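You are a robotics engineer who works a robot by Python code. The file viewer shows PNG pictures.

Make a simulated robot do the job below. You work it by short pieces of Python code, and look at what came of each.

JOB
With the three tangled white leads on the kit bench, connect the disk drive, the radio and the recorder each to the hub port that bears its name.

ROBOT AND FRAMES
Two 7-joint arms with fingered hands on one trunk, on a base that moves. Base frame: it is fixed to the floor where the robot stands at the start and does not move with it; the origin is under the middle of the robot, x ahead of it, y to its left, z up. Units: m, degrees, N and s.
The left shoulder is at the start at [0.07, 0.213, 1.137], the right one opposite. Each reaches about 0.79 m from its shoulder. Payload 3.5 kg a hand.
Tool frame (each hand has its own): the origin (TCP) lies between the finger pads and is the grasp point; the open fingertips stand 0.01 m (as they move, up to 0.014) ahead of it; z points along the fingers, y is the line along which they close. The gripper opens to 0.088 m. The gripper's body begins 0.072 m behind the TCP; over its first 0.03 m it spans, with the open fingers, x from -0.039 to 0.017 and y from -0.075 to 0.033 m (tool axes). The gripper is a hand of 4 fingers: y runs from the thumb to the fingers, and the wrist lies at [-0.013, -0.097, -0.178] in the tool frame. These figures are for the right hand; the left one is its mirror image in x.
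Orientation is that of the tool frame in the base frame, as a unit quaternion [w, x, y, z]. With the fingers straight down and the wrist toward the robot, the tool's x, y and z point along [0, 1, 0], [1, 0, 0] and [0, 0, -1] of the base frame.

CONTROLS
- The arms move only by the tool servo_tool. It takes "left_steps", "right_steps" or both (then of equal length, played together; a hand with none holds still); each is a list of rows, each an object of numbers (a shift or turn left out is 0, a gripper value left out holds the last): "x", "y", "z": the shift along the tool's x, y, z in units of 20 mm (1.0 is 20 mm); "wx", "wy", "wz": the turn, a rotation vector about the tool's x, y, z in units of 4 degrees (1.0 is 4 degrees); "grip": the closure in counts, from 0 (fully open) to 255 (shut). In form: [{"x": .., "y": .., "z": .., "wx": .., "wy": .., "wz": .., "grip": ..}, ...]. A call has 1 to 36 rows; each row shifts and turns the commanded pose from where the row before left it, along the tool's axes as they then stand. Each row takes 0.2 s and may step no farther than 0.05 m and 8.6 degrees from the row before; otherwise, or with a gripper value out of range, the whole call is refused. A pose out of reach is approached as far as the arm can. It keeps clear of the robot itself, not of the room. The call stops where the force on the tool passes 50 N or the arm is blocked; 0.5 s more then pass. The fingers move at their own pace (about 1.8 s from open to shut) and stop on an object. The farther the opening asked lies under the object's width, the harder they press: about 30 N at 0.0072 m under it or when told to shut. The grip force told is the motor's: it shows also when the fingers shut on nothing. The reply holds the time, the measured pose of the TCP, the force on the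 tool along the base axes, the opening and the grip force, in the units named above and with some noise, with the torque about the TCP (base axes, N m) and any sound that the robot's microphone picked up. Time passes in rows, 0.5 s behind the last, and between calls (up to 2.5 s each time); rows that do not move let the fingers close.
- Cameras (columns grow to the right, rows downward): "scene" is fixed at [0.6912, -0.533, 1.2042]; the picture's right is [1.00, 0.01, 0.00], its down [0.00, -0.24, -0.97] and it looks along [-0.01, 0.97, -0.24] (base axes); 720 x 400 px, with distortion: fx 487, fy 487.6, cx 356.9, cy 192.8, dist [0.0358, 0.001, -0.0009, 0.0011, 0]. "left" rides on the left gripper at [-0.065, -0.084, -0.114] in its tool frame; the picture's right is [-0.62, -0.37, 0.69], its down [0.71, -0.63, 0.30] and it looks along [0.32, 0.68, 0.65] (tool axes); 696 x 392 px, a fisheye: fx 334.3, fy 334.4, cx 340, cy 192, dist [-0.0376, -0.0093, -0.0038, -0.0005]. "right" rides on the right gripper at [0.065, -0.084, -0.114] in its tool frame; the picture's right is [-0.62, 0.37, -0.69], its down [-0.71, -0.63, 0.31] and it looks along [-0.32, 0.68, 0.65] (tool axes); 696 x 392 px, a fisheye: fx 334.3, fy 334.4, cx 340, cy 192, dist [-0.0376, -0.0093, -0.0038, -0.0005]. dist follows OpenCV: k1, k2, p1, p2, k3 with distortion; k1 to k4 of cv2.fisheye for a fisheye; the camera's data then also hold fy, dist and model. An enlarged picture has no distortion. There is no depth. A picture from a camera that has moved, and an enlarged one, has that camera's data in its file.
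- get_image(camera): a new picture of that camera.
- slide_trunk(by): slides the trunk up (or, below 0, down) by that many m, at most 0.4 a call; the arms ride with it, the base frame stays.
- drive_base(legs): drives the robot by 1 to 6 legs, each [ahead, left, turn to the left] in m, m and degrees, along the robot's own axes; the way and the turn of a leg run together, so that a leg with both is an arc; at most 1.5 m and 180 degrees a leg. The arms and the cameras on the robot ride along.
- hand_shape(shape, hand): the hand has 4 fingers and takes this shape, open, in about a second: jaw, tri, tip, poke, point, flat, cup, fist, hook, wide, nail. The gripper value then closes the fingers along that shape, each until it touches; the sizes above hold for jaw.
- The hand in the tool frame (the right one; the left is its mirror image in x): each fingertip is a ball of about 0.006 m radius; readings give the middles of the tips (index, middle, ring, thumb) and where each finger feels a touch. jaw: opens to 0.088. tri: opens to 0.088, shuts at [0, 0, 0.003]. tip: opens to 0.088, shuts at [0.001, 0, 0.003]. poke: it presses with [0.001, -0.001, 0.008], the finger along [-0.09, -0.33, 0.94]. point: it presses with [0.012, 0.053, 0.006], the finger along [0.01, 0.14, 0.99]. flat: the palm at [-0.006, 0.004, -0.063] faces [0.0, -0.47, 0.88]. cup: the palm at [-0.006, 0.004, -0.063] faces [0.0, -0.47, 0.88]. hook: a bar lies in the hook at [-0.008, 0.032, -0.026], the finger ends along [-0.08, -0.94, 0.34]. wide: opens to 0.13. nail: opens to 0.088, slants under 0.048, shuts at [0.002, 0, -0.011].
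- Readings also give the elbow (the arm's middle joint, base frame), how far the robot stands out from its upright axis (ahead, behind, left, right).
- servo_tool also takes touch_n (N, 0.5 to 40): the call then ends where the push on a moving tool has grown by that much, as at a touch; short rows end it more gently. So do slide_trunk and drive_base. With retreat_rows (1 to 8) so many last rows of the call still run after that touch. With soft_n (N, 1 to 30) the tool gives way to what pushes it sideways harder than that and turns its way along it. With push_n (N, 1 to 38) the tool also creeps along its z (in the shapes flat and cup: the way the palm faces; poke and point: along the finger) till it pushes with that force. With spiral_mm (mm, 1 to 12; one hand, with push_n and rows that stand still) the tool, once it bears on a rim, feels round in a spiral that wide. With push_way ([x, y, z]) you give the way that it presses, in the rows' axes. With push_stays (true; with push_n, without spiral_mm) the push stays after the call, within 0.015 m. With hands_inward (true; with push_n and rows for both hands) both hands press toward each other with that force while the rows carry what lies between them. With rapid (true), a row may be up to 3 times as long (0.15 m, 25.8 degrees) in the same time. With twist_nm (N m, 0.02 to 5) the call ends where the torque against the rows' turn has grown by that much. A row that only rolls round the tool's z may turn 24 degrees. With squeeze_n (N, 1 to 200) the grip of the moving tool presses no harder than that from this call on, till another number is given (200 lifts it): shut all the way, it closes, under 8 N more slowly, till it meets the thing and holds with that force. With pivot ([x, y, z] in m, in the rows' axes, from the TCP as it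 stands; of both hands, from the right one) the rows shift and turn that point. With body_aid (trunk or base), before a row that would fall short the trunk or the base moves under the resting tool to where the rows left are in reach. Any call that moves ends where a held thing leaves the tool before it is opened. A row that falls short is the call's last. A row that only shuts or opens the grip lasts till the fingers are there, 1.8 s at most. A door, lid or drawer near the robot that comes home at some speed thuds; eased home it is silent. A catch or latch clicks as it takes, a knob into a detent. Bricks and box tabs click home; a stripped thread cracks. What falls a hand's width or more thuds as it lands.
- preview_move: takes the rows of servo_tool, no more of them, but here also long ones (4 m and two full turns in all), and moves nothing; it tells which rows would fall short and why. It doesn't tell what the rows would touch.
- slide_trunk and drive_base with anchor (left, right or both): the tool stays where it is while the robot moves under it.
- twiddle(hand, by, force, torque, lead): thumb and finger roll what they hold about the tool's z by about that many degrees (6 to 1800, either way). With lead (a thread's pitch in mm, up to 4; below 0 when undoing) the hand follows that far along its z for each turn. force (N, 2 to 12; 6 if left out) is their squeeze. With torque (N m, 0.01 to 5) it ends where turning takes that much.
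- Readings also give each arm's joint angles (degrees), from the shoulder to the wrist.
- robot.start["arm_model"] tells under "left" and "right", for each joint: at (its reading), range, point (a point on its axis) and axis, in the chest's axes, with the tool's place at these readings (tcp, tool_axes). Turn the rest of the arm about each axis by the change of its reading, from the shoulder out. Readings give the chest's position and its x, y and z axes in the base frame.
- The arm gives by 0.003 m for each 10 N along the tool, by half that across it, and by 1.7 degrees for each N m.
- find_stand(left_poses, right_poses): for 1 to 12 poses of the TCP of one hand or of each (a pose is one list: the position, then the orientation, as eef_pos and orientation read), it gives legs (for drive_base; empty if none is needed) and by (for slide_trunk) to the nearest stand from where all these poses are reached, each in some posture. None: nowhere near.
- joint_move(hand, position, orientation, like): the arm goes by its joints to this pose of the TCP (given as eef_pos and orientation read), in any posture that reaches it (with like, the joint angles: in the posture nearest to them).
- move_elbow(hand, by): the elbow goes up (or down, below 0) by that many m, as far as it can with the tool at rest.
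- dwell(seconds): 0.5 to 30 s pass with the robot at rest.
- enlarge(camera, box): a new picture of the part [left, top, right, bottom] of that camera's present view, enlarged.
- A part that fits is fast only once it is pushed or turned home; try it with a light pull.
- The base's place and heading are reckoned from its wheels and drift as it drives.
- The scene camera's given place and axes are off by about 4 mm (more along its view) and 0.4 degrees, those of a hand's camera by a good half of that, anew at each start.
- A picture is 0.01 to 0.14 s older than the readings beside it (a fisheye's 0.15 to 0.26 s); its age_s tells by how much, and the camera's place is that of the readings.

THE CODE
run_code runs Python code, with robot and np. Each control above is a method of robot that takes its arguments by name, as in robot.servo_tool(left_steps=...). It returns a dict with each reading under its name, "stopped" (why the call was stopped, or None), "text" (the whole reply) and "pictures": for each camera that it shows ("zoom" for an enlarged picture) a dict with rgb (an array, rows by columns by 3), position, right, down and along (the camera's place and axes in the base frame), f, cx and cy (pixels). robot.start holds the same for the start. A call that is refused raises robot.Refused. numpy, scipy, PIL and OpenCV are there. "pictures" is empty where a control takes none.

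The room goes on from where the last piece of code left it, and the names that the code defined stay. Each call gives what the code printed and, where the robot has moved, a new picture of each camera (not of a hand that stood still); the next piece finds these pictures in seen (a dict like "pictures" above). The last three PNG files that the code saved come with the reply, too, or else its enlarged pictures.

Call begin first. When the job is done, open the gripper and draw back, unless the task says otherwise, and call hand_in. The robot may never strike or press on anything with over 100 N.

Request:
begin()

```text
The code runs in /workdir/runs/start0.
t: 0.0
left_eef_pos: [0.4162, 0.389, 1.1567]
left_orientation: [0.0, 0.708, 0.707, -0.001]
left_wrist_force: [0.6, 0.2, 0.4]
left_ft_torque: [0.01, -0.02, -0.03]
left_opening: 0.0878
left_grasp_force: 0.1
left_shape: jaw
left_fingertips: [[-0.005, 0.049, 0.0023], [0.0093, 0.0491, 0.0026], [0.0229, 0.0498, -0.0001], [-0.0005, -0.0499, 0.0015]]
left_joint angles: [165.8, -7.8, -60.9, 111.7, -54.7, -27.6, -12.6]
left_elbow: [0.1548, 0.1976, 1.4166]
right_eef_pos: [0.5723, -0.03, 1.224]
right_orientation: [0.0, 0.707, 0.707, -0.001]
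right_wrist_force: [-0.1, 0.8, -0.3]
right_ft_torque: [-0.02, -0.01, -0.01]
right_opening: 0.0873
right_grasp_force: 0.1
right_shape: jaw
right_fingertips: [[0.0047, 0.0486, 0.0019], [-0.0097, 0.0506, 0.003], [-0.0226, 0.0503, 0.0003], [-0.0005, -0.0495, 0.0012]]
right_joint angles: [145.5, -3.9, 55.0, 55.9, 69.4, -35.1, -29.4]
right_elbow: [0.2486, -0.1687, 1.3683]
trunk travel left (down, up): [-0.7, 0.14]
robot x, y, heading: [-0.0033, -0.0011, 0.0]
stands out: [0.636, 0.265, 0.444, 0.273]
chest position: [0.0028, 0.0013, 1.1359]
chest axes: [[1.0, 0.0, -0.0027], [0.0, 1.0, -0.001], [0.0027, 0.001, 1.0]]
at 0 s; pictures: scene, right, left
```

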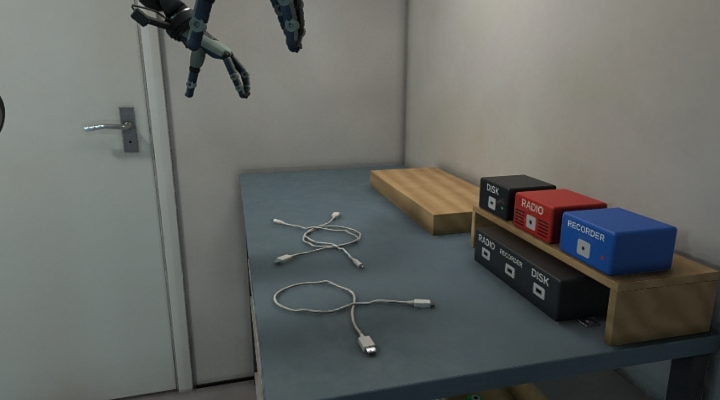

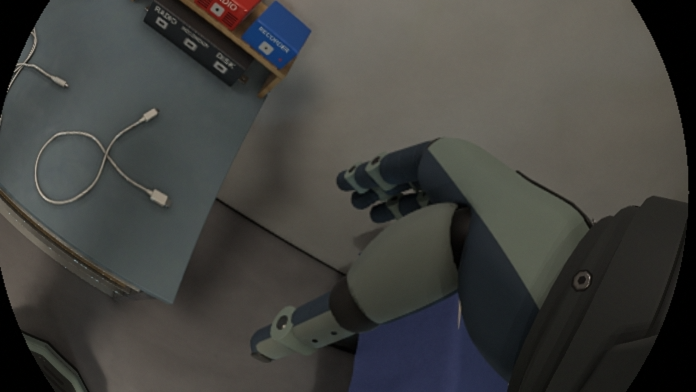

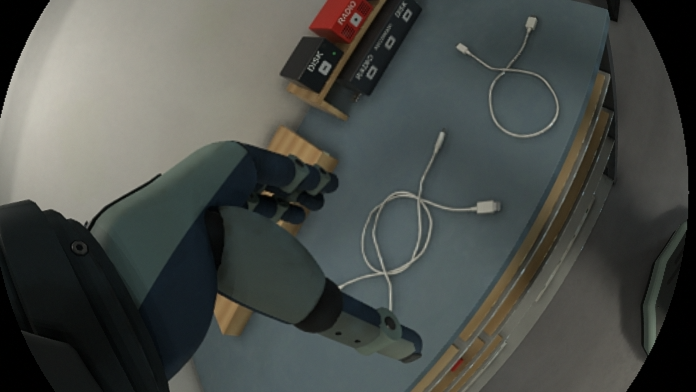

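```python
import numpy as np, cv2
from PIL import Image
s=robot.start
print(s.keys())
for k,v in s['pictures'].items():
    print(k,{a:(b if a!='rgb' else b.shape) for a,b in v.items()})
print(s['arm_model'])
a=robot.enlarge(camera='scene',box=[250,190,450,370])
b=robot.enlarge(camera='scene',box=[460,160,720,350])
print(a['text']); print({k:(v if k!='rgb' else v.shape) for k,v in a['pictures']['zoom'].items()})
```

```text
dict_keys(['stopped', 'text', 't', 'left_eef_pos', 'left_orientation', 'left_wrist_force', 'left_ft_torque', 'left_opening', 'left_grasp_force', 'left_shape', 'left_fingertips', 'left_joint angles', 'left_elbow', 'right_eef_pos', 'right_orientation', 'right_wrist_force', 'right_ft_torque', 'right_opening', 'right_grasp_force', 'right_shape', 'right_fingertips', 'right_joint angles', 'right_elbow', 'trunk travel left (down, up)', 'robot x, y, heading', 'stands out', 'chest position', 'chest axes', 'pictures', 'arm_model'])
scene {'position': array([ 0.6912, -0.533 ,  1.2042]), 'right': array([0.9999, 0.0147, 0.    ]), 'down': array([ 0.0036, -0.2444, -0.9697]), 'along': array([-0.0143,  0.9696, -0.2444]), 'f': 487.0, 'cx': 356.9, 'cy': 192.8, 'fy': 487.6, 'dist': array([ 0.0358,  0.001 , -0.0009,  0.0011,  0.    ]), 'model': 'radial', 'age_s': 0.077, 'rgb': (400, 720, 3)}
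right {'position': array([0.4878, 0.0358, 1.3375]), 'right': array([ 0.3686, -0.6185,  0.694 ]), 'down': array([-0.63  , -0.7152, -0.3026]), 'along': array([ 0.6835, -0.3258, -0.6532]), 'f': 334.3, 'cx': 340.0, 'cy': 192.0, 'fy': 334.4, 'dist': array([-0.0376, -0.0093, -0.0038, -0.0005]), 'model': 'fisheye', 'age_s': 0.256, 'rgb': (392, 696, 3)}
left {'position': array([0.3318, 0.3259, 1.2703]), 'right': array([-0.3682, -0.6205, -0.6923]), 'down': array([-0.6306,  0.7139, -0.3044]), 'along': array([ 0.6831,  0.3245, -0.6542]), 'f': 334.3, 'cx': 340.0, 'cy': 192.0, 'fy': 334.4, 'dist': array([-0.0376, -0.0093, -0.0038, -0.0005]), 'model': 'fisheye', 'age_s': 0.158, 'rgb': (392, 696, 3)}
{'left': {'at': [165.84, -7.84, -60.94, 111.7, -54.71, -27.61, -12.61], 'range': [[-66.0, 170.0], [-23.0, 147.0], [-147.0, 147.0], [2.0, 144.0], [-84.0, 84.0], [-115.0, 115.0], [-172.0, 172.0]], 'point': [[0.067, 0.1443, 0.0005], [0.067, 0.2118, 0.0006], [0.0882, 0.1996, 0.0856], [0.1522, 0.1963, 0.2841], [0.2473, 0.3914, 0.231], [0.3121, 0.3987, 0.1998], [0.3454, 0.3988, 0.156]], 'axis': [[0.0, -1.0, -0.001], [-0.9703, -0.0002, 0.242], [-0.2398, 0.1374, -0.9611], [-0.8321, 0.4809, 0.2763], [0.4077, 0.1925, 0.8926], [0.1737, -0.976, 0.1312], [-0.6053, -0.0008, 0.796]], 'slides': [False, False, False, False, False, False, False], 'tcp': [0.4098, 0.3863, 0.0224], 'tool_axes': [[0.0, 1.0, 0.001], [1.0, 0.0, 0.0044], [0.0044, 0.001, -1.0]]}, 'right': {'at': [145.54, -3.88, 55.02, 55.95, 69.35, -35.15, -29.43], 'range': [[-66.0, 170.0], [-23.0, 147.0], [-147.0, 147.0], [2.0, 144.0], [-84.0, 84.0], [-115.0, 115.0], [-172.0, 172.0]], 'point': [[0.067, -0.1465, 0.0002], [0.067, -0.214, 0.0001], [0.1167, -0.2081, 0.0731], [0.2457, -0.1706, 0.2327], [0.403, -0.0238, 0.2931], [0.4676, -0.0442, 0.2679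], [0.5009, -0.0442, 0.2242]], 'axis': [[0.0, -1.0, -0.001], [0.826, 0.0006, -0.5637], [0.5624, 0.0669, 0.8242], [-0.6987, 0.5715, 0.4303], [-0.2183, 0.4025, -0.889], [-0.3911, -0.8707, -0.2981], [0.6053, 0.0006, -0.796]], 'slides': [False, False, False, False, False, False, False], 'tcp': [0.5653, -0.0315, 0.0905], 'tool_axes': [[0.0, 1.0, 0.0008], [1.0, 0.0, 0.0044], [0.0044, 0.0008, -1.0]]}}
2.23 times; it has an f, cx and cy of its own
{'position': array([ 0.6912, -0.533 ,  1.2042]), 'right': array([0.9999, 0.0147, 0.    ]), 'down': array([ 0.0036, -0.2444, -0.9697]), 'along': array([-0.0143,  0.9696, -0.2444]), 'f': 1084.0, 'cx': 375.4, 'cy': 6.1, 'age_s': 0.077, 'rgb': (399, 720, 3)}
at 0 s; pictures: 002_zoom.png, 003_zoom.png
```

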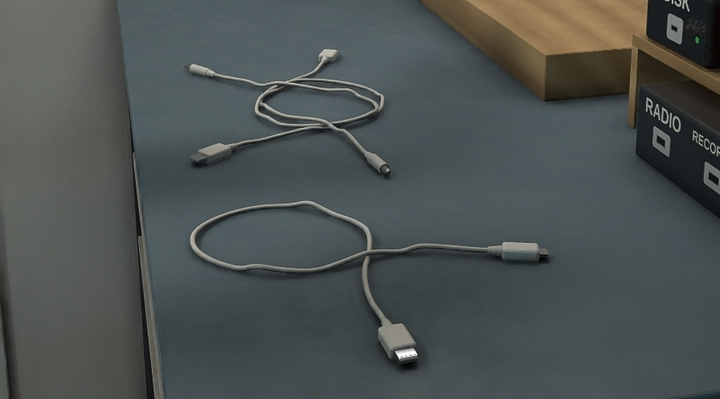

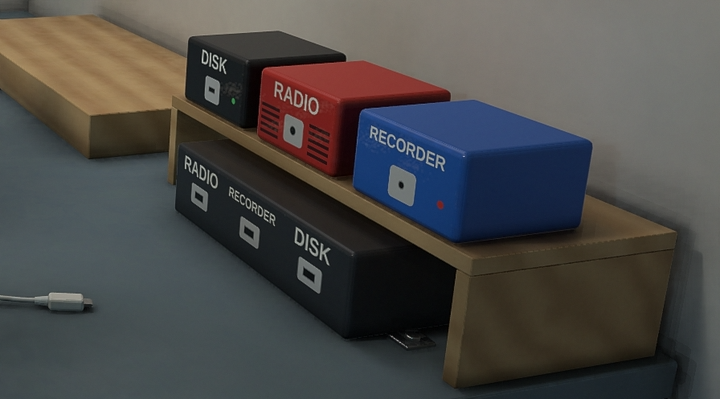

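```python
from scipy.spatial.transform import Rotation as Rot
def ray(p,uv):
    u,v=uv
    fx=p['f']; fy=p.get('fy',fx)
    x=(u-p['cx'])/fx; y=(v-p['cy'])/fy
    m=p.get('model')
    if m=='fisheye':
        K=np.array([[fx,0,p['cx']],[0,fy,p['cy']],[0,0,1.]])
        td=np.hypot(x,y); k=p['dist']; t=td
        for i in range(20):
            t=t-(t*(1+k[0]*t**2+k[1]*t**4+k[2]*t**6+k[3]*t**8)-td)/(1+3*k[0]*t**2+5*k[1]*t**4+7*k[2]*t**6+9*k[3]*t**8)
        d=np.array([np.sin(t)*x/max(td,1e-9),np.sin(t)*y/max(td,1e-9),np.cos(t)])
    elif m=='radial':
        K=np.array([[fx,0,p['cx']],[0,fy,p['cy']],[0,0,1.]])
        q=cv2.undistortPoints(np.array([[[u,v]]],float),K,np.array(p['dist']))[0,0]
        d=np.array([q[0],q[1],1])
    else: d=np.array([x,y,1])
    d=d[0]*np.array(p['right'])+d[1]*np.array(p['down'])+d[2]*np.array(p['along'])
    return np.array(p['position']),d/np.linalg.norm(d)
def proj(p,P):
    d=np.array(P,float)-p['position']
    c=np.array([d@p['right'],d@p['down'],d@p['along']])
    fx=p['f']; fy=p.get('fy',fx); m=p.get('model')
    if m=='fisheye':
        r=np.hypot(c[0],c[1]); t=np.arctan2(r,c[2]); k=p['dist']
        td=t*(1+k[0]*t**2+k[1]*t**4+k[2]*t**6+k[3]*t**8)
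        x,y=c[0]/r*td,c[1]/r*td
    elif m=='radial':
        x,y=c[0]/c[2],c[1]/c[2]; k=p['dist']; r2=x*x+y*y
        f=1+k[0]*r2+k[1]*r2*r2+k[4]*r2**3
        x,y=x*f+2*k[2]*x*y+k[3]*(r2+2*x*x), y*f+k[2]*(r2+2*y*y)+2*k[3]*x*y
    else: x,y=c[0]/c[2],c[1]/c[2]
    return np.array([fx*x+p['cx'],fy*y+p['cy']])
def onz(p,uv,z):
    o,d=ray(p,uv); return o+d*(z-o[2])/d[2]
def onplane(p,uv,P0,n):
    o,d=ray(p,uv); n=np.array(n); return o+d*((np.array(P0)-o)@n)/(d@n)
def tri(obs):
    A=np.zeros((3,3));b=np.zeros(3);rs=[]
    for p,uv in obs:
        o,d=ray(p,uv); M=np.eye(3)-np.outer(d,d); A+=M;b+=M@o;rs.append((o,M))
    X=np.linalg.solve(A,b)
    return X,[round(float(np.linalg.norm(M@(X-o)))*1000,1) for o,M in rs]
np.set_printoptions(precision=4,suppress=True,linewidth=150)
S=robot.start['pictures']
for n,o in dict(A1=[(367,345),(159,198),(531,23)],C1=[(422,303),(150,115),(462,48)],hubradio=[(486,254),(162,23),(372,73)],hubrec=[(510,270),(191,44),(391,42)],hubdisk=[(539,290),(220,68),(408,15)]).items():
    print(n,tri(list(zip([S['scene'],S['right'],S['left']],o))))
print('disk',tri([(S['scene'],(492,203)),(S['left'],(325,68))]))
print('radio',tri([(S['scene'],(531,222)),(S['left'],(355,19)),(S['right'],(217,10))]))
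print('rec',tri([(S['scene'],(584,248)),(S['right'],(266,47))]))
print('A2',tri([(S['scene'],(284,258)),(S['left'],(486,207))]))
print('J2',tri([(S['scene'],(358,263)),(S['left'],(440,143)),(S['right'],(59,81))]))
def mont(ims,name,cols=2):
    h=max(i.shape[0] for i in ims);w=max(i.shape[1] for i in ims)
    rows=(len(ims)+cols-1)//cols
    M=np.zeros((rows*h,cols*w,3),np.uint8)
    for k,i in enumerate(ims): M[(k//cols)*h:(k//cols)*h+i.shape[0],(k%cols)*w:(k%cols)*w+i.shape[1]]=i
    Image.fromarray(M).save(name)
def zoom(cam,box): return robot.enlarge(camera=cam,box=[int(round(b)) for b in box])['pictures']['zoom']
Z=[zoom('scene',b) for b in ([260,200,380,275],[340,285,460,360],[470,175,590,250],[470,230,590,305])]
mont([z['rgb'] for z in Z],'m.png')
```

```text
A1 (array([0.6943, 0.0551, 0.843 ]), [2.3, 3.6, 1.6])
C1 (array([0.7812, 0.1718, 0.8454]), [3.3, 4.3, 1.6])
hubradio (array([0.9155, 0.3205, 0.8686]), [4.9, 4.2, 2.1])
hubrec (array([0.936 , 0.2416, 0.8706]), [5.3, 3.2, 2.5])
hubdisk (array([0.9568, 0.1647, 0.8697]), [6.7, 5.1, 2.2])
disk (array([0.9353, 0.3736, 0.9537]), [3.0, 3.0])
radio (array([0.9674, 0.251 , 0.9528]), [5.2, 1.6, 5.9])
rec (array([1.0019, 0.1307, 0.9534]), [4.5, 4.5])
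A2 (array([0.5354, 0.3544, 0.8488]), [0.7, 0.7])
J2 (array([0.6778, 0.3357, 0.8437]), [4.3, 2.0, 3.8])
at 0 s; pictures: m.png
```

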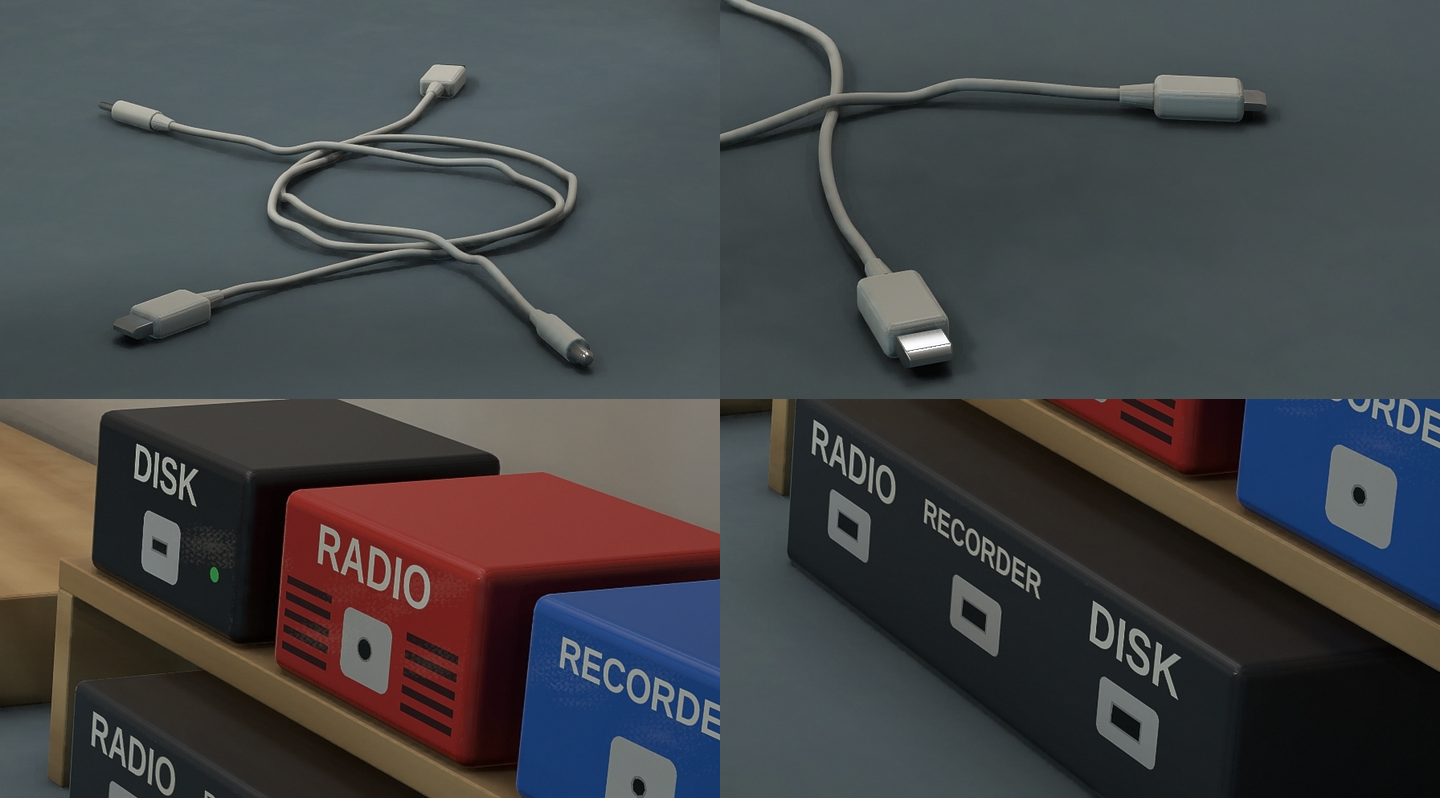

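```python
z1=zoom('left',[320,120,520,330]); z2=zoom('right',[20,95,190,220]); z3=zoom('left',[440,5,580,145])
print(z1['rgb'].shape,z2['rgb'].shape)
z4=zoom('left',[370,170,460,230]); z5=zoom('left',[340,235,430,295])
mont([z1['rgb'],z2['rgb'],z4['rgb'],z5['rgb']],'m.png')
for uv in [(241,174),(263,399),(404,166),(719,335),(350,399)]:
    print(uv,onz(S['scene'],uv,0.84))
for uv in [(0,185),(173,302),(262,100)]:
    print(uv,onz(S['right'],uv,0.84))
```

```text
(696, 696, 3) (696, 696, 3)
(241, 174) [0.2479 1.1823 0.84  ]
(263, 399) [ 0.5769 -0.0504  0.84  ]
(404, 166) [0.8477 1.3426 0.84  ]
(719, 335) [1.1891 0.1031 0.84  ]
(350, 399) [ 0.6761 -0.0492  0.84  ]
(0, 185) [0.4892 0.259  0.84  ]
(173, 302) [ 0.5849 -0.0662  0.84  ]
(262, 100) [1.0119 0.058  0.84  ]
at 0 s; pictures: m.png
```

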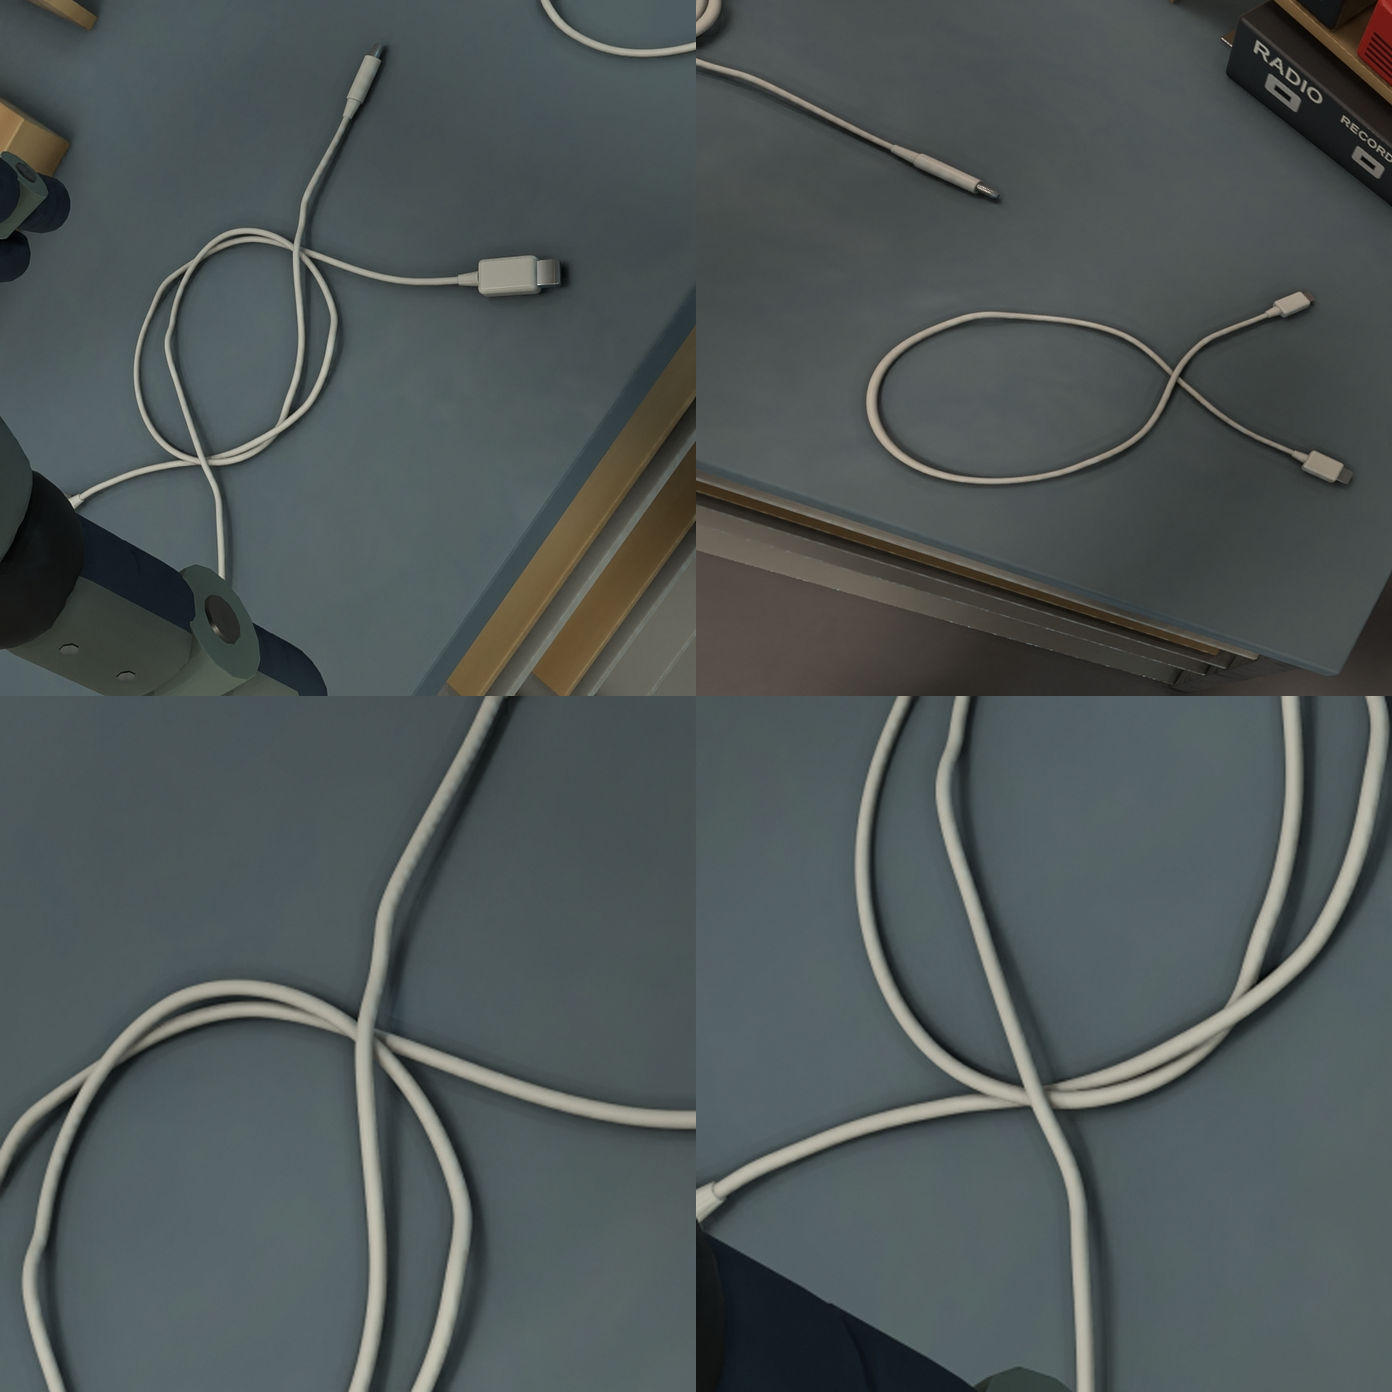

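```python
ST={'r':robot.start}
def upd(r): ST['r']=r; return r
def q2R(q): return Rot.from_quat([q[1],q[2],q[3],q[0]]).as_matrix()
def R2q(R):
    q=Rot.from_matrix(R).as_quat(); return [float(q[3]),float(q[0]),float(q[1]),float(q[2])]
def pose(h):
    r=ST['r']; return np.array(r[h+'_eef_pos']),q2R(r[h+'_orientation'])
def rows_between(p0,R0,p1,R1,step=0.03,ang=6,nmin=1,grip=None):
    w=Rot.from_matrix(R0.T@R1).as_rotvec()
    n=int(max(nmin,np.ceil(np.linalg.norm(p1-p0)/step),np.ceil(np.degrees(np.linalg.norm(w))/ang)))
    rows=[];R=R0.copy()
    for i in range(n):
        d=R.T@((p1-p0)/n)/0.02; ww=np.degrees(w/n)/4
        row=dict(x=float(d[0]),y=float(d[1]),z=float(d[2]),wx=float(ww[0]),wy=float(ww[1]),wz=float(ww[2]))
        if grip is not None: row['grip']=grip
        rows.append(row); R=R@Rot.from_rotvec(w/n).as_matrix()
    return rows
def servo(h,rows,**kw):
    return upd(robot.servo_tool(**{h+'_steps':rows},**kw))
def brief(h):
    r=ST['r']
    print(h,'t',r['t'],'pos',np.array(r[h+'_eef_pos']),'F',r[h+'_wrist_force'],'open',r[h+'_opening'],'gf',r[h+'_grasp_force'],'stop',r['stopped'])
def move(h,p1,R1=None,step=0.03,ang=6,grip=None,quiet=False,nmin=1,**kw):
    p0,R0=pose(h)
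    if R1 is None: R1=R0
    rows=rows_between(p0,R0,np.array(p1,float),R1,step,ang,nmin,grip)
    for i in range(0,len(rows),36):
        r=servo(h,rows[i:i+36],**kw)
        if r['stopped']: break
    p,R=pose(h)
    if not quiet:
        brief(h); print('  err mm',(p-p1)*1000,'deg',round(np.degrees(np.linalg.norm(Rot.from_matrix(R.T@R1).as_rotvec())),2))
    return r
r=move('right',[0.60,0.03,1.08]); print(r['text'])
ims=[]
for sh in ['tri','tip','nail']:
    r=upd(robot.hand_shape(shape=sh,hand='right')); print(sh,'open',r['right_fingertips'],r['right_opening'])
    for g in [170,215,255]:
        r=servo('right',[{'grip':g}]); print(sh,g,r['right_fingertips'],r['right_opening'],r['right_grasp_force'])
        if g==215: ims.append(zoom('scene',[130,0,370,240])['rgb']); ims.append(r['pictures']['right']['rgb'])
    r=servo('right',[{'grip':0}])
mont(ims,'m.png')
```

```text
right t 1.7 pos [0.5994 0.0309 1.0831] F [-0.8, 0.1, -0.2] open 0.0873 gf 0.1 stop None
  err mm [-0.6  0.9  3.1] deg 0.16
t: 1.7
left_eef_pos: [0.4166, 0.3893, 1.1567]
left_orientation: [0.0, 0.708, 0.707, -0.001]
left_wrist_force: [0.1, 0.3, -0.7]
left_ft_torque: [-0.01, 0.0, 0.0]
left_opening: 0.0878
left_grasp_force: 0.1
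left_shape: jaw
left_fingertips: [[-0.005, 0.049, 0.0023], [0.0093, 0.0491, 0.0026], [0.0229, 0.0498, -0.0001], [-0.0005, -0.0499, 0.0015]]
left_joint angles: [165.9, -7.8, -60.9, 111.6, -54.7, -27.7, -12.5]
left_elbow: [0.1548, 0.1976, 1.4166]
right_eef_pos: [0.5994, 0.0309, 1.0831]
right_orientation: [0.001, 0.707, 0.707, -0.002]
right_wrist_force: [-0.8, 0.1, -0.2]
right_ft_torque: [-0.01, -0.06, 0.01]
right_opening: 0.0873
right_grasp_force: 0.1
right_shape: jaw
right_fingertips: [[0.0047, 0.0486, 0.0019], [-0.0097, 0.0506, 0.003], [-0.0226, 0.0503, 0.0003], [-0.0005, -0.0495, 0.0012]]
right_joint angles: [131.2, -7.6, 57.1, 64.6, 60.8, -17.4, -14.5]
right_elbow: [0.2966, -0.1498, 1.317]
right joints allow a turn about the tool's z of: [10.0, -100.0]
trunk travel left (down, up): [-0.7, 0.14]
robot x, y, heading: [-0.0033, -0.0011, 0.0]
stands out: [0.663, 0.265, 0.444, 0.271]
chest position: [0.0033, 0.0017, 1.1359]
chest axes: [[1.0, 0.0, -0.0031], [0.0, 1.0, -0.0014], [0.0031, 0.0014, 1.0]]
tri open [[0.0071, 0.0488, 0.0021], [-0.0073, 0.0496, 0.0031], [-0.0215, -0.0066, -0.0436], [-0.0005, -0.0495, 0.0012]] 0.0863
tri 170 [[0.0067, 0.0192, 0.0031], [-0.0074, 0.0212, 0.0026], [-0.0211, -0.0059, -0.048], [0.0004, -0.0211, 0.0022]] 0.029 0.1
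tri 215 [[0.0063, 0.009, 0.0019], [-0.0073, 0.0102, 0.0021], [-0.0211, -0.0059, -0.048], [0.0005, -0.0074, 0.0011]] 0.0121 0.0
Traceback (most recent call last):
  File "code4", line 41, in <module>
    if g==215: ims.append(zoom('scene',[130,0,370,240])['rgb']); ims.append(r['pictures']['right']['rgb'])
                                                                            ~~~~~~~~~~~~~^^^^^^^^^
KeyError: 'right'
at 7 s; pictures: scene, right, 017_zoom.png
```

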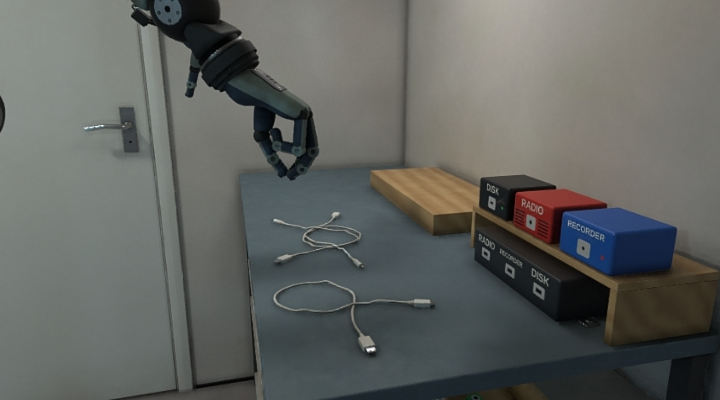

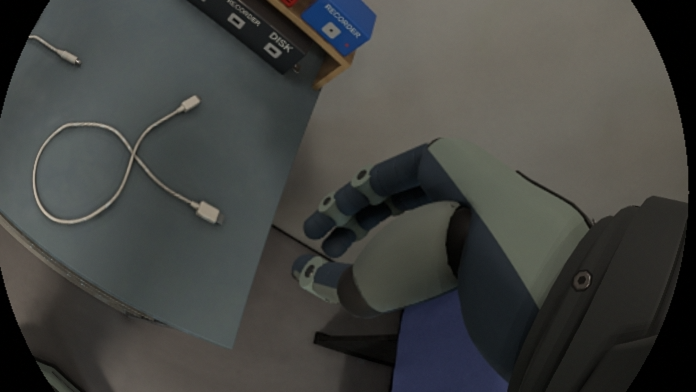

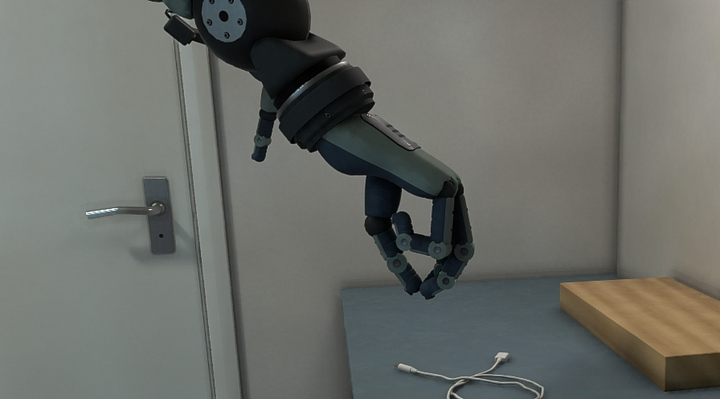

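```python
def img(c): return robot.get_image(camera=c)['pictures'][c]
ims=[]
servo('right',[{'grip':0}])
for sh in ['tip','nail']:
    r=upd(robot.hand_shape(shape=sh,hand='right')); print(sh,'open',r['right_fingertips'],r['right_opening'])
    for g in [140,170,195,215,235]:
        r=servo('right',[{'grip':g}]); print(sh,g,r['right_fingertips'],r['right_opening'],r['right_grasp_force'])
        if g==215: ims.append(zoom('scene',[230,80,350,190])['rgb']); ims.append(zoom('right',[240,150,420,330])['rgb'])
    r=servo('right',[{'grip':0}])
mont(ims,'m.png')
```

```text
tip open [[0.0009, 0.0485, 0.0012], [-0.0082, -0.0033, -0.0383], [-0.0208, -0.0051, -0.0466], [0.0002, -0.0503, 0.0006]] 0.0753
tip 140 [[0.0003, 0.0238, 0.0043], [-0.0082, -0.0024, -0.0402], [-0.0221, -0.0062, -0.0462], [0.0005, -0.0256, 0.0028]] 0.0368 0.0
tip 170 [[0.0014, 0.0189, 0.0036], [-0.0082, -0.0024, -0.0402], [-0.0213, -0.0057, -0.0469], [0.0005, -0.0188, 0.0018]] 0.0258 0.1
tip 195 [[0.0012, 0.009, 0.0024], [-0.0071, -0.0033, -0.0409], [-0.0213, -0.0057, -0.0469], [0.0013, -0.0093, 0.001]] 0.0193 0.0
tip 215 [[0.0013, 0.0114, 0.0034], [-0.0072, -0.0025, -0.0399], [-0.0208, -0.0058, -0.046], [-0.0004, -0.0097, 0.0019]] 0.0142 0.1
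tip 235 [[0.0014, 0.0045, 0.0016], [-0.0075, -0.0025, -0.0407], [-0.0211, -0.0059, -0.0482], [0.0003, -0.0048, 0.0011]] 0.0093 0.0
nail open [[-0.0001, 0.0488, 0.0017], [-0.0075, -0.0033, -0.039], [-0.0211, -0.0061, -0.0458], [0.0002, -0.0499, 0.0006]] 0.0812
nail 140 [[0.0007, 0.0238, -0.01], [-0.0068, -0.0035, -0.04], [-0.0206, -0.0061, -0.0466], [-0.0002, -0.0241, -0.0121]] 0.0391 0.0
nail 170 [[0.0007, 0.0199, -0.0115], [-0.0068, -0.0035, -0.04], [-0.0215, -0.0053, -0.0459], [0.0005, -0.0211, -0.0124]] 0.029 0.1
nail 195 [[0.0021, 0.0159, -0.0107], [-0.0068, -0.0035, -0.04], [-0.021, -0.0066, -0.0473], [0.0022, -0.0159, -0.0115]] 0.0198 0.0
nail 215 [[0.0025, 0.0122, -0.0103], [-0.0068, -0.0035, -0.04], [-0.021, -0.0066, -0.0473], [0.0016, -0.013, -0.0127]] 0.0122 0.1
nail 235 [[0.0031, 0.0088, -0.011], [-0.0072, -0.0033, -0.0389], [-0.021, -0.0066, -0.0473], [0.0013, -0.0086, -0.0127]] 0.0061 0.0
at 28 s; pictures: scene, right, m.png
```

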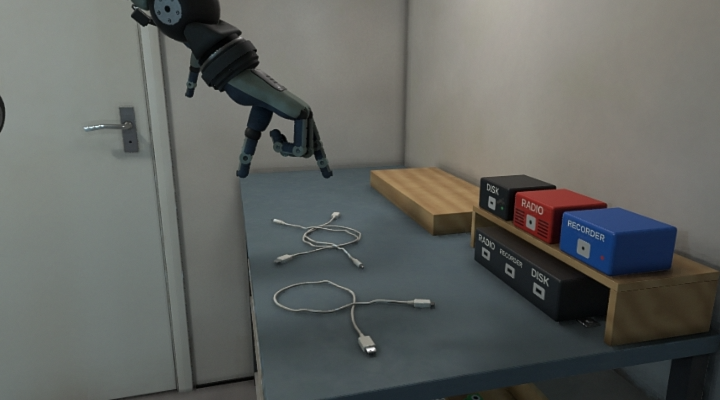

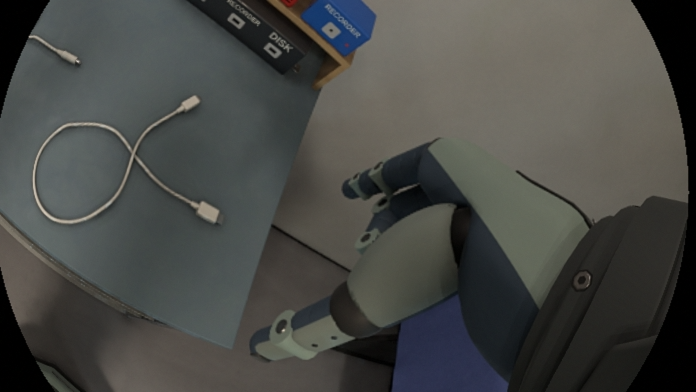

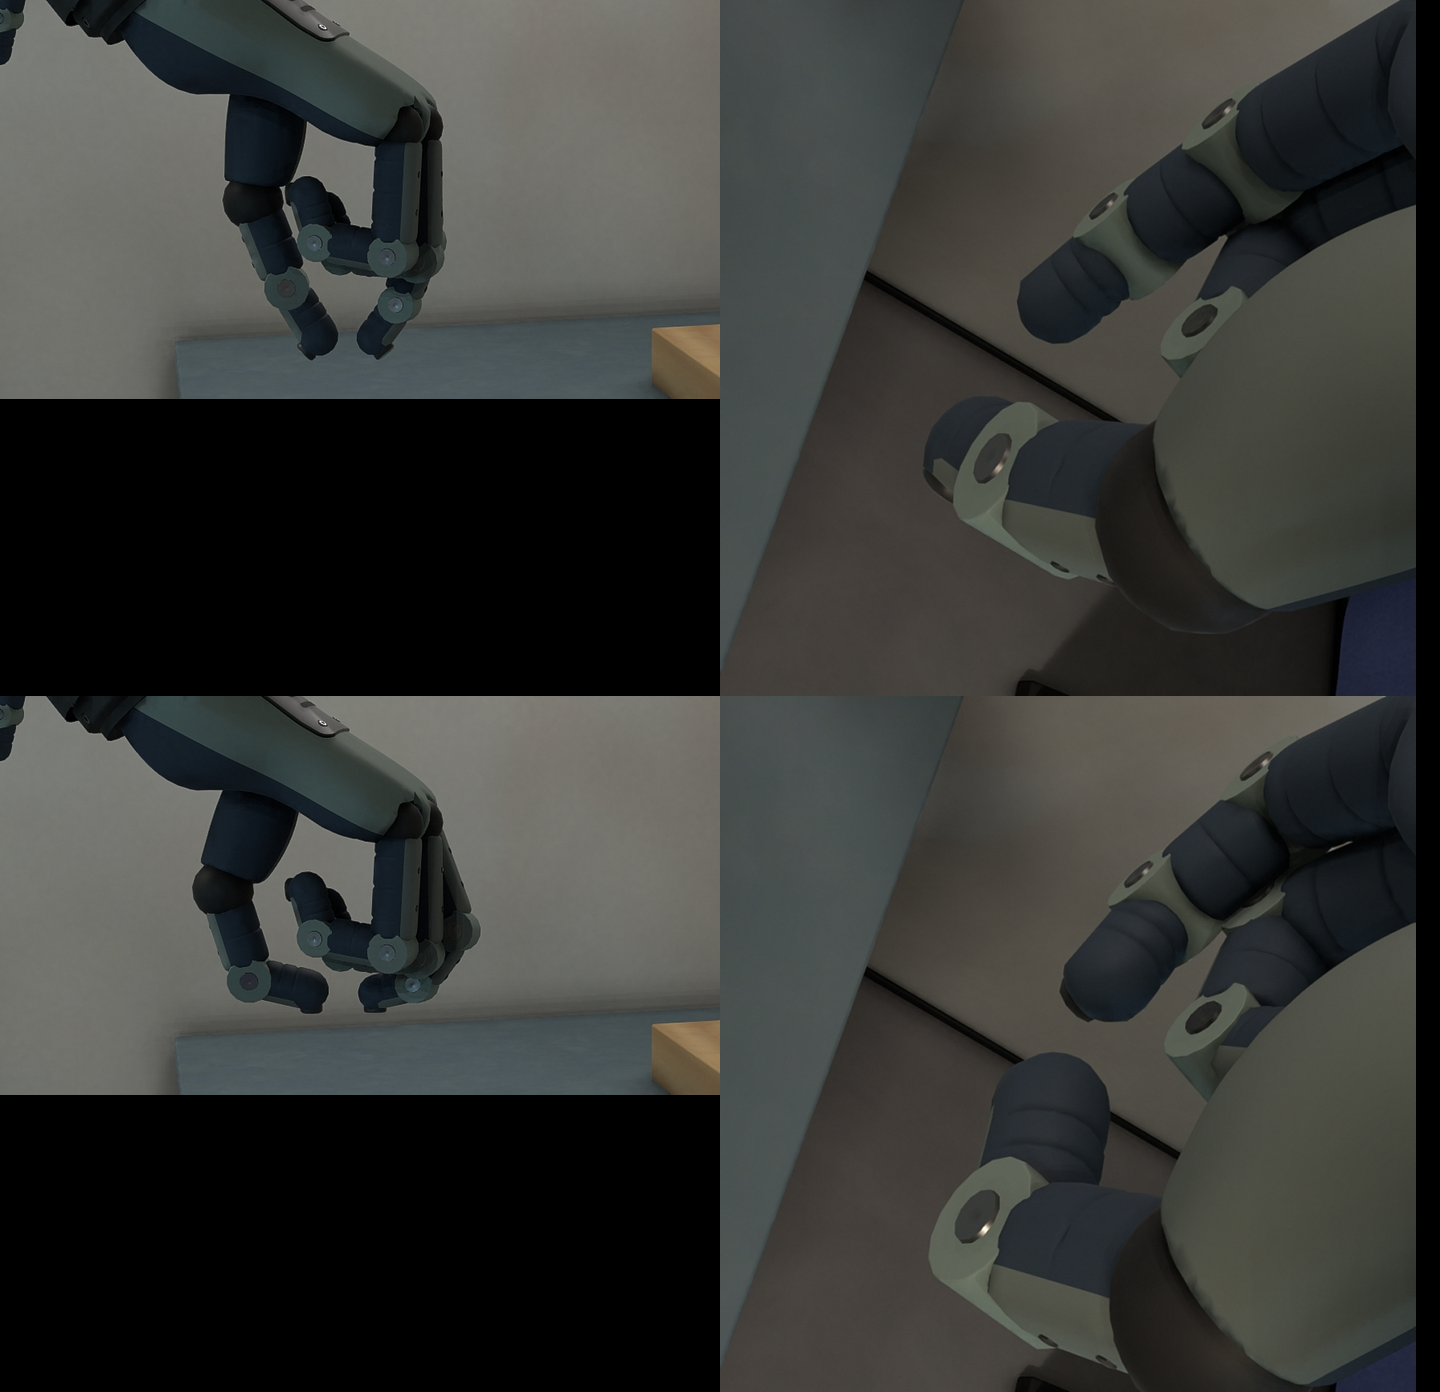

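```python
from scipy.optimize import least_squares
AM=robot.start['arm_model']
def rodr(a,t):
    K=np.array([[0,-a[2],a[1]],[a[2],0,-a[0]],[-a[1],a[0],0]]); return np.eye(3)+np.sin(t)*K+(1-np.cos(t))*K@K
AMc={h:dict(at=np.array(m['at']),pt=np.array(m['point']),ax=np.array(m['axis'])/np.linalg.norm(m['axis'],axis=1)[:,None],tcp=np.array(m['tcp']),R=np.array(m['tool_axes']).T,lo=np.array(m['range'])[:,0],hi=np.array(m['range'])[:,1]) for h,m in AM.items()}
def fk(h,q,full=False):
    m=AMc[h]; R=np.eye(3); t=np.zeros(3); pts=[];axs=[]
    for i in range(7):
        pts.append(R@m['pt'][i]+t); axs.append(R@m['ax'][i])
        Ri=rodr(m['ax'][i],np.radians(q[i]-m['at'][i])); ti=m['pt'][i]-Ri@m['pt'][i]
        t=R@ti+t; R=R@Ri
    if full: return R@m['tcp']+t,R@m['R'],np.array(pts),np.array(axs)
    return R@m['tcp']+t,R@m['R']
def ik(h,p,R,q0,it=60,center=0.05):
    m=AMc[h]; q=np.array(q0,float); mid=(m['lo']+m['hi'])/2; half=(m['hi']-m['lo'])/2
    for k in range(it):
        pp,RR,pts,axs=fk(h,q,True)
        e=np.r_[p-pp,0.3*cv2.Rodrigues(R@RR.T)[0].ravel()]
        J=np.vstack([np.cross(axs,pp-pts).T,0.3*axs.T])
        Jp=J.T@np.linalg.inv(J@J.T+1e-4*np.eye(6))
        g=-((q-mid)/half)**5*center*(5 if k<it-12 else 0)
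        dq=Jp@e+(np.eye(7)-Jp@J)@g
        n=np.abs(dq).max()
        if n>0.4: dq*=0.4/n
        q=np.clip(q+np.degrees(dq),m['lo'],m['hi'])
    pp,RR=fk(h,q)
    err=np.linalg.norm(p-pp)+0.3*np.linalg.norm(cv2.Rodrigues(R@RR.T)[0])
    return q,err,float(np.minimum(q-m['lo'],m['hi']-q).min())
rng=np.random.default_rng(0)
def ikbest(h,p,R,n=6):
    m=AMc[h]; out=[]
    sg=1 if h=='right' else -1
    seeds=[[60,30,20*sg,70,0,0,0],[120,0,55*sg,60,60*sg,-20,-15],[60,60,60*sg,70,0,40,60*sg],[60,60,60*sg,70,0,40,-60*sg],[40,20,0,70,0,-40,90*sg],[40,20,0,70,0,-40,-90*sg]]
    for s0 in seeds[:n]:
        q,e,mg=ik(h,p,R,s0)
        out.append((mg if e<0.003 else -e*100,q))
    out.sort(key=lambda x:-x[0]); return out[0]
def Rgrasp(h,opt,head,th):
    # head: plug heading deg; th: forward tilt
    a=np.radians(head); t=np.radians(th); u=np.array([np.cos(a),np.sin(a),0]); v=np.array([-np.sin(a),np.cos(a),0]); up=np.array([0,0,1.])
    z=np.sin(t)*u-np.cos(t)*up
    y=-v if (h=='right')==(opt=='A') else v
    return np.column_stack([np.cross(y,z),y,z])
r=ST['r']; print(fk('right',r['right_joint angles'])[0]+r['chest position'],r['right_eef_pos'])
import time; t0=time.time()
for opt,th in [('A',0),('A',20),('A',35),('B',20),('B',35)]:
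  for dz in [-0.15,-0.3,-0.4]:
    line=[]
    for (x,y) in [(0.6,0.0),(0.6,-0.2),(0.6,-0.4),(0.7,0),(0.7,-0.2),(0.7,-0.4)]:
        mg,q=ikbest('right',np.array([x,y,dz]),Rgrasp('right',opt,0,th))
        line.append(round(mg))
    print(opt,th,dz,line)
print(time.time()-t0)
```

```text
[0.5949 0.0285 1.0859] [0.5974, 0.0298, 1.0839]
A 0 -0.15 [-5, 0, 24, -14, -5, -4]
A 0 -0.3 [-6, 2, 28, -14, -6, -6]
A 0 -0.4 [-10, 10, 24, -18, -9, -9]
A 20 -0.15 [-8, 13, 33, -8, 8, 25]
A 20 -0.3 [6, 14, 33, -11, 15, 24]
A 20 -0.4 [-2, 14, 32, -12, -3, -3]
A 35 -0.15 [-7, 17, 35, -2, 10, 32]
A 35 -0.3 [9, 17, 37, -8, 26, 34]
A 35 -0.4 [5, 25, 37, -10, 9, 15]
B 20 -0.15 [38, 45, 44, -1, 17, -8]
B 20 -0.3 [33, 51, 28, -3, -1, -9]
B 20 -0.4 [27, 45, -2, -6, -5, -13]
B 35 -0.15 [43, 43, 44, 28, 47, -3]
B 35 -0.3 [34, 50, 37, 23, 36, -5]
B 35 -0.4 [27, 43, 21, -2, -1, -8]
17.332188844680786
at 28 s; pictures: none, as the robot has not moved
```

```python
a0=np.radians(15.0); U=np.array([np.cos(a0),np.sin(a0),0]); V=np.array([-np.sin(a0),np.cos(a0),0]); UP=np.array([0,0,1.])
B=np.array([U,V,UP])
for z in [0.1,0.2,0.3,0.4]:
    print(z,[onz(S['left'],uv,z)[:2] for uv in [(685,222),(655,262),(644,300),(645,345)]],[onz(S['right'],uv,z)[:2] for uv in [(25,332),(50,345),(75,372)]])
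pr=seen['right']
print('blue corner',tri([(S['right'],(357,345)),(pr,(401,310))]))
Rl=pose('left')[1]
Rn=Rot.from_rotvec(np.radians(35)*np.array([0,1,0])).as_matrix()@Rl
Rn=Rot.from_rotvec(np.radians(-40)*np.array([0,0,1])).as_matrix()@Rn
p0,R0=pose('left')
print(robot.preview_move(left_steps=rows_between(p0,R0,np.array([0.36,0.36,1.10]),Rn))['text'])
for k in [(0.0,0.0),(0.1,0.1)]:
    pass
P=[list(0.947*U+v*V+0.87*UP)+R2q(Rgrasp('right','A',15,25)) for v in (0.071,-0.09)]+[list(0.98*U+v*V+0.953*UP)+R2q(Rgrasp('right','A',15,25)) for v in (0.117,-0.135)]
P=[[float(x) for x in p] for p in P]
r=robot.find_stand(right_poses=P); print(r['text'])
P=[list(0.947*U+v*V+0.87*UP)+R2q(Rgrasp('left','A',15,25)) for v in (0.071,-0.09)]+[list(0.98*U+v*V+0.953*UP)+R2q(Rgrasp('left','A',15,25)) for v in (0.117,-0.135)]
P=[[float(x) for x in p] for p in P]
r=robot.find_stand(left_poses=P); print(r['text'])
```

```text
0.1 [array([ 0.2362, -0.1209]), array([0.2529, 0.0681]), array([0.1915, 0.1775]), array([0.0566, 0.255 ])] [array([0.2022, 0.1632]), array([0.2499, 0.06  ]), array([ 0.2397, -0.0651])]
0.2 [array([ 0.2444, -0.0827]), array([0.2596, 0.0902]), array([0.2034, 0.1902]), array([0.0801, 0.2611])] [array([0.2253, 0.1529]), array([0.2692, 0.058 ]), array([ 0.2597, -0.0569])]
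0.3 [array([ 0.2525, -0.0445]), array([0.2664, 0.1122]), array([0.2154, 0.2029]), array([0.1036, 0.2671])] [array([0.2484, 0.1426]), array([0.2884, 0.056 ]), array([ 0.2798, -0.0488])]
0.4 [array([ 0.2607, -0.0064]), array([0.2731, 0.1342]), array([0.2274, 0.2155]), array([0.1271, 0.2732])] [array([0.2714, 0.1323]), array([0.3076, 0.0541]), array([ 0.2998, -0.0406])]
blue corner (array([ 0.6798, -0.2185,  0.9891]), [60.6, 60.6])
every row is in reach
left fingertips at the last pose, as now bent (base frame): [[0.385, 0.329, 1.07], [0.394, 0.34, 1.069], [0.404, 0.35, 1.071], [0.327, 0.385, 1.128]]
legs: [[0.225, 0.15, 0.0], [0.0, 0.0, 60.0]]
by: 0.0
legs: [[0.3, -0.075, 0.0], [0.0, 0.0, -30.0]]
by: 0.0
at 31 s; pictures: scene
```

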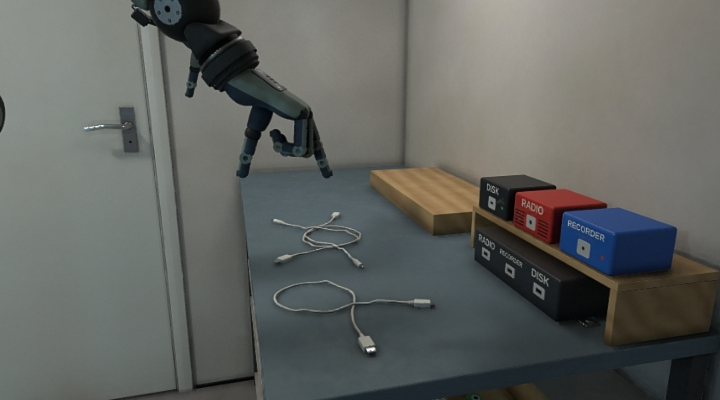

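```python
def Rz(d): return Rot.from_rotvec([0,0,np.radians(d)]).as_matrix()
def Rax(ax,d): return Rot.from_rotvec(np.radians(d)*np.array(ax,float)/np.linalg.norm(ax)).as_matrix()
def prev(h,targets,p0=None,R0=None):
    if p0 is None: p0,R0=pose(h)
    rows=[]
    for p1,R1 in targets:
        rows+=rows_between(p0,R0,np.array(p1,float),R1,step=0.06,ang=14); p0,R0=np.array(p1,float),R1
    print(len(rows),'rows:',robot.preview_move(**{h+'_steps':rows})['text'].split('\n'+h+' fingertips')[0])
R0=pose('right')[1]
prev('right',[([0.38,-0.33,1.15],Rz(-25)@R0)])
r=move('right',[0.38,-0.33,1.15],Rz(-25)@R0); print(r['right_joint angles'],r['right_elbow'],r['stands out'])
```

```text
8 rows: right hand would fall short: row 8 (row 8: joint 1, 5 at its end (1 is at the shoulder); short by 0.051 m and 3.0 degrees; the last pose is in reach with the trunk moved by -0.1 m; with body_aid the robot looks for a place from which the rows are in reach)
right t 36.8 pos [ 0.4067 -0.2897  1.1409] F [0.5, 0.3, 0.1] open 0.0813 gf 0.1 stop None
  err mm [26.7 40.3 -9.1] deg 2.59
[170.0, 48.7, 50.2, 125.8, 83.5, -15.7, -5.2] [0.1265, -0.4213, 1.3436] [0.48, 0.265, 0.443, 0.494]
at 37 s; pictures: scene, right
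```

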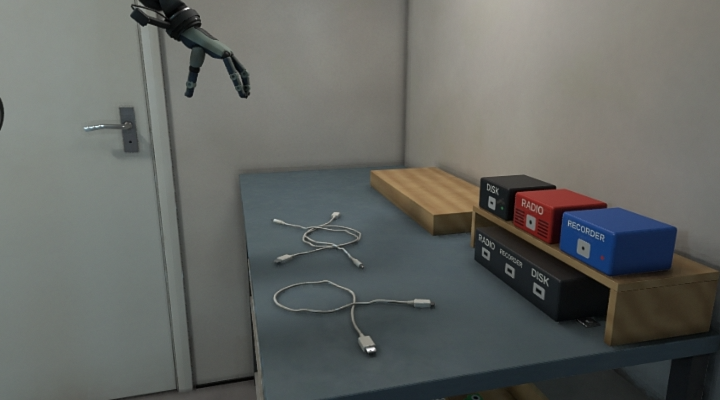

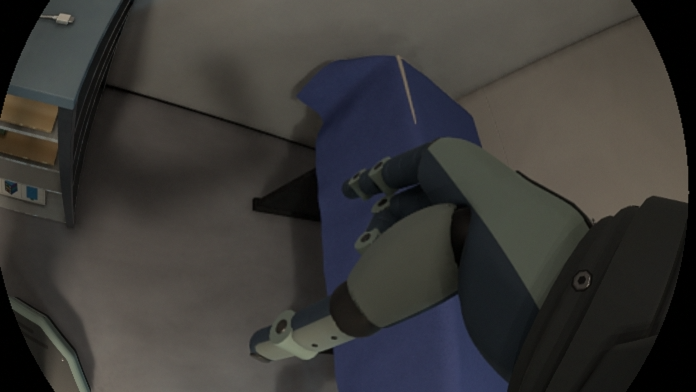

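```python
p2=seen['right']
print('foot',tri([(pr,(314,340)),(p2,(253,205))]), onz(p2,(253,205),0.02),onz(p2,(325,352),0.02))
print('bench corner',tri([(pr,(232,346)),(p2,(73,100)),(S['right'],(173,301))]))
print('leg',onz(p2,(70,226),0))
for uv in [(298,97),(316,150),(322,250),(337,390),(397,56),(415,124)]:
    print(uv,[onz(p2,uv,z)[:2] for z in (0.3,0.5,0.7,0.9)])
print('cloth',tri([(S['right'],(460,325)),(p2,(415,124))]))
def chest_of(c,hd,zc,p,R):
    Rb=Rz(hd); return Rb.T@(np.array(p)-np.array([c[0],c[1],zc])),Rb.T@R
def W(u,v,z): return u*U+v*V+z*UP
tg={'hubL':(W(.953,.071,.87),15),'hubR':(W(.953,-.09,.87),15),'devL':(W(.985,.117,.953),15),'devR':(W(.985,-.135,.953),15),'A1':([.694,.055,.847],-72),'C1':([.781,.172,.847],-5),'A2':([.535,.354,.847],-120),'J2':([.678,.336,.847],-70),'A3':([.63,.65,.847],75)}
for (cu,cv,hd,zc) in [(0.24,-0.25,-30,1.136),(0.24,-0.15,-30,1.136),(0.24,-0.25,-15,1.136),(0.24,-0.25,-30,1.2),(0.24,-0.15,-45,1.136)]:
    print((cu,cv,hd,zc),{k:round(ikbest('left',*chest_of(W(cu,cv,0),hd,zc,p,Rgrasp('left','A',h,30)))[0]) for k,(p,h) in tg.items()})
```

```text
foot (array([ 0.9901, -0.7429,  0.0379]), [3.4, 3.4]) [ 1.0031 -0.7529  0.02  ] [ 0.4356 -1.2751  0.02  ]
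bench corner (array([ 0.5865, -0.0656,  0.8362]), [1.7, 2.1, 0.5])
leg [ 0.5903 -0.0445  0.    ]
(298, 97) [array([ 1.4444, -0.6948]), array([ 1.2158, -0.5906]), array([ 0.9872, -0.4864]), array([ 0.7586, -0.3822])]
(316, 150) [array([ 1.2281, -0.8465]), array([ 1.0448, -0.7105]), array([ 0.8616, -0.5745]), array([ 0.6783, -0.4385])]
(322, 250) [array([ 0.8063, -0.9546]), array([ 0.7115, -0.7959]), array([ 0.6167, -0.6373]), array([ 0.5219, -0.4786])]
(337, 390) [array([ 0.2697, -1.1131]), array([ 0.2874, -0.9212]), array([ 0.3051, -0.7293]), array([ 0.3228, -0.5374])]
(397, 56) [array([ 2.548 , -1.4254]), array([ 2.088, -1.168]), array([ 1.628 , -0.9107]), array([ 1.168 , -0.6533])]
(415, 124) [array([ 1.9367, -1.6088]), array([ 1.6049, -1.313 ]), array([ 1.2731, -1.0171]), array([ 0.9413, -0.7213])]
cloth (array([ 0.9698, -0.7478,  0.8874]), [4.6, 4.6])
(0.24, -0.25, -30, 1.136) {'hubL': 52, 'hubR': 47, 'devL': 52, 'devR': 41, 'A1': -1, 'C1': 10, 'A2': 18, 'J2': -8, 'A3': -5}
(0.24, -0.15, -30, 1.136) {'hubL': 48, 'hubR': 39, 'devL': 45, 'devR': 34, 'A1': -9, 'C1': 9, 'A2': -48, 'J2': 0, 'A3': 48}
(0.24, -0.25, -15, 1.136) {'hubL': 47, 'hubR': 36, 'devL': 46, 'devR': 30, 'A1': 0, 'C1': 15, 'A2': 34, 'J2': 10, 'A3': -4}
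(0.24, -0.25, -30, 1.2) {'hubL': 58, 'hubR': 47, 'devL': 56, 'devR': 44, 'A1': 8, 'C1': 19, 'A2': 21, 'J2': 29, 'A3': -9}
(0.24, -0.15, -45, 1.136) {'hubL': 44, 'hubR': 46, 'devL': 49, 'devR': 41, 'A1': -7, 'C1': 5, 'A2': 7, 'J2': 20, 'A3': 31}
at 37 s; pictures: none, as the robot has not moved
```

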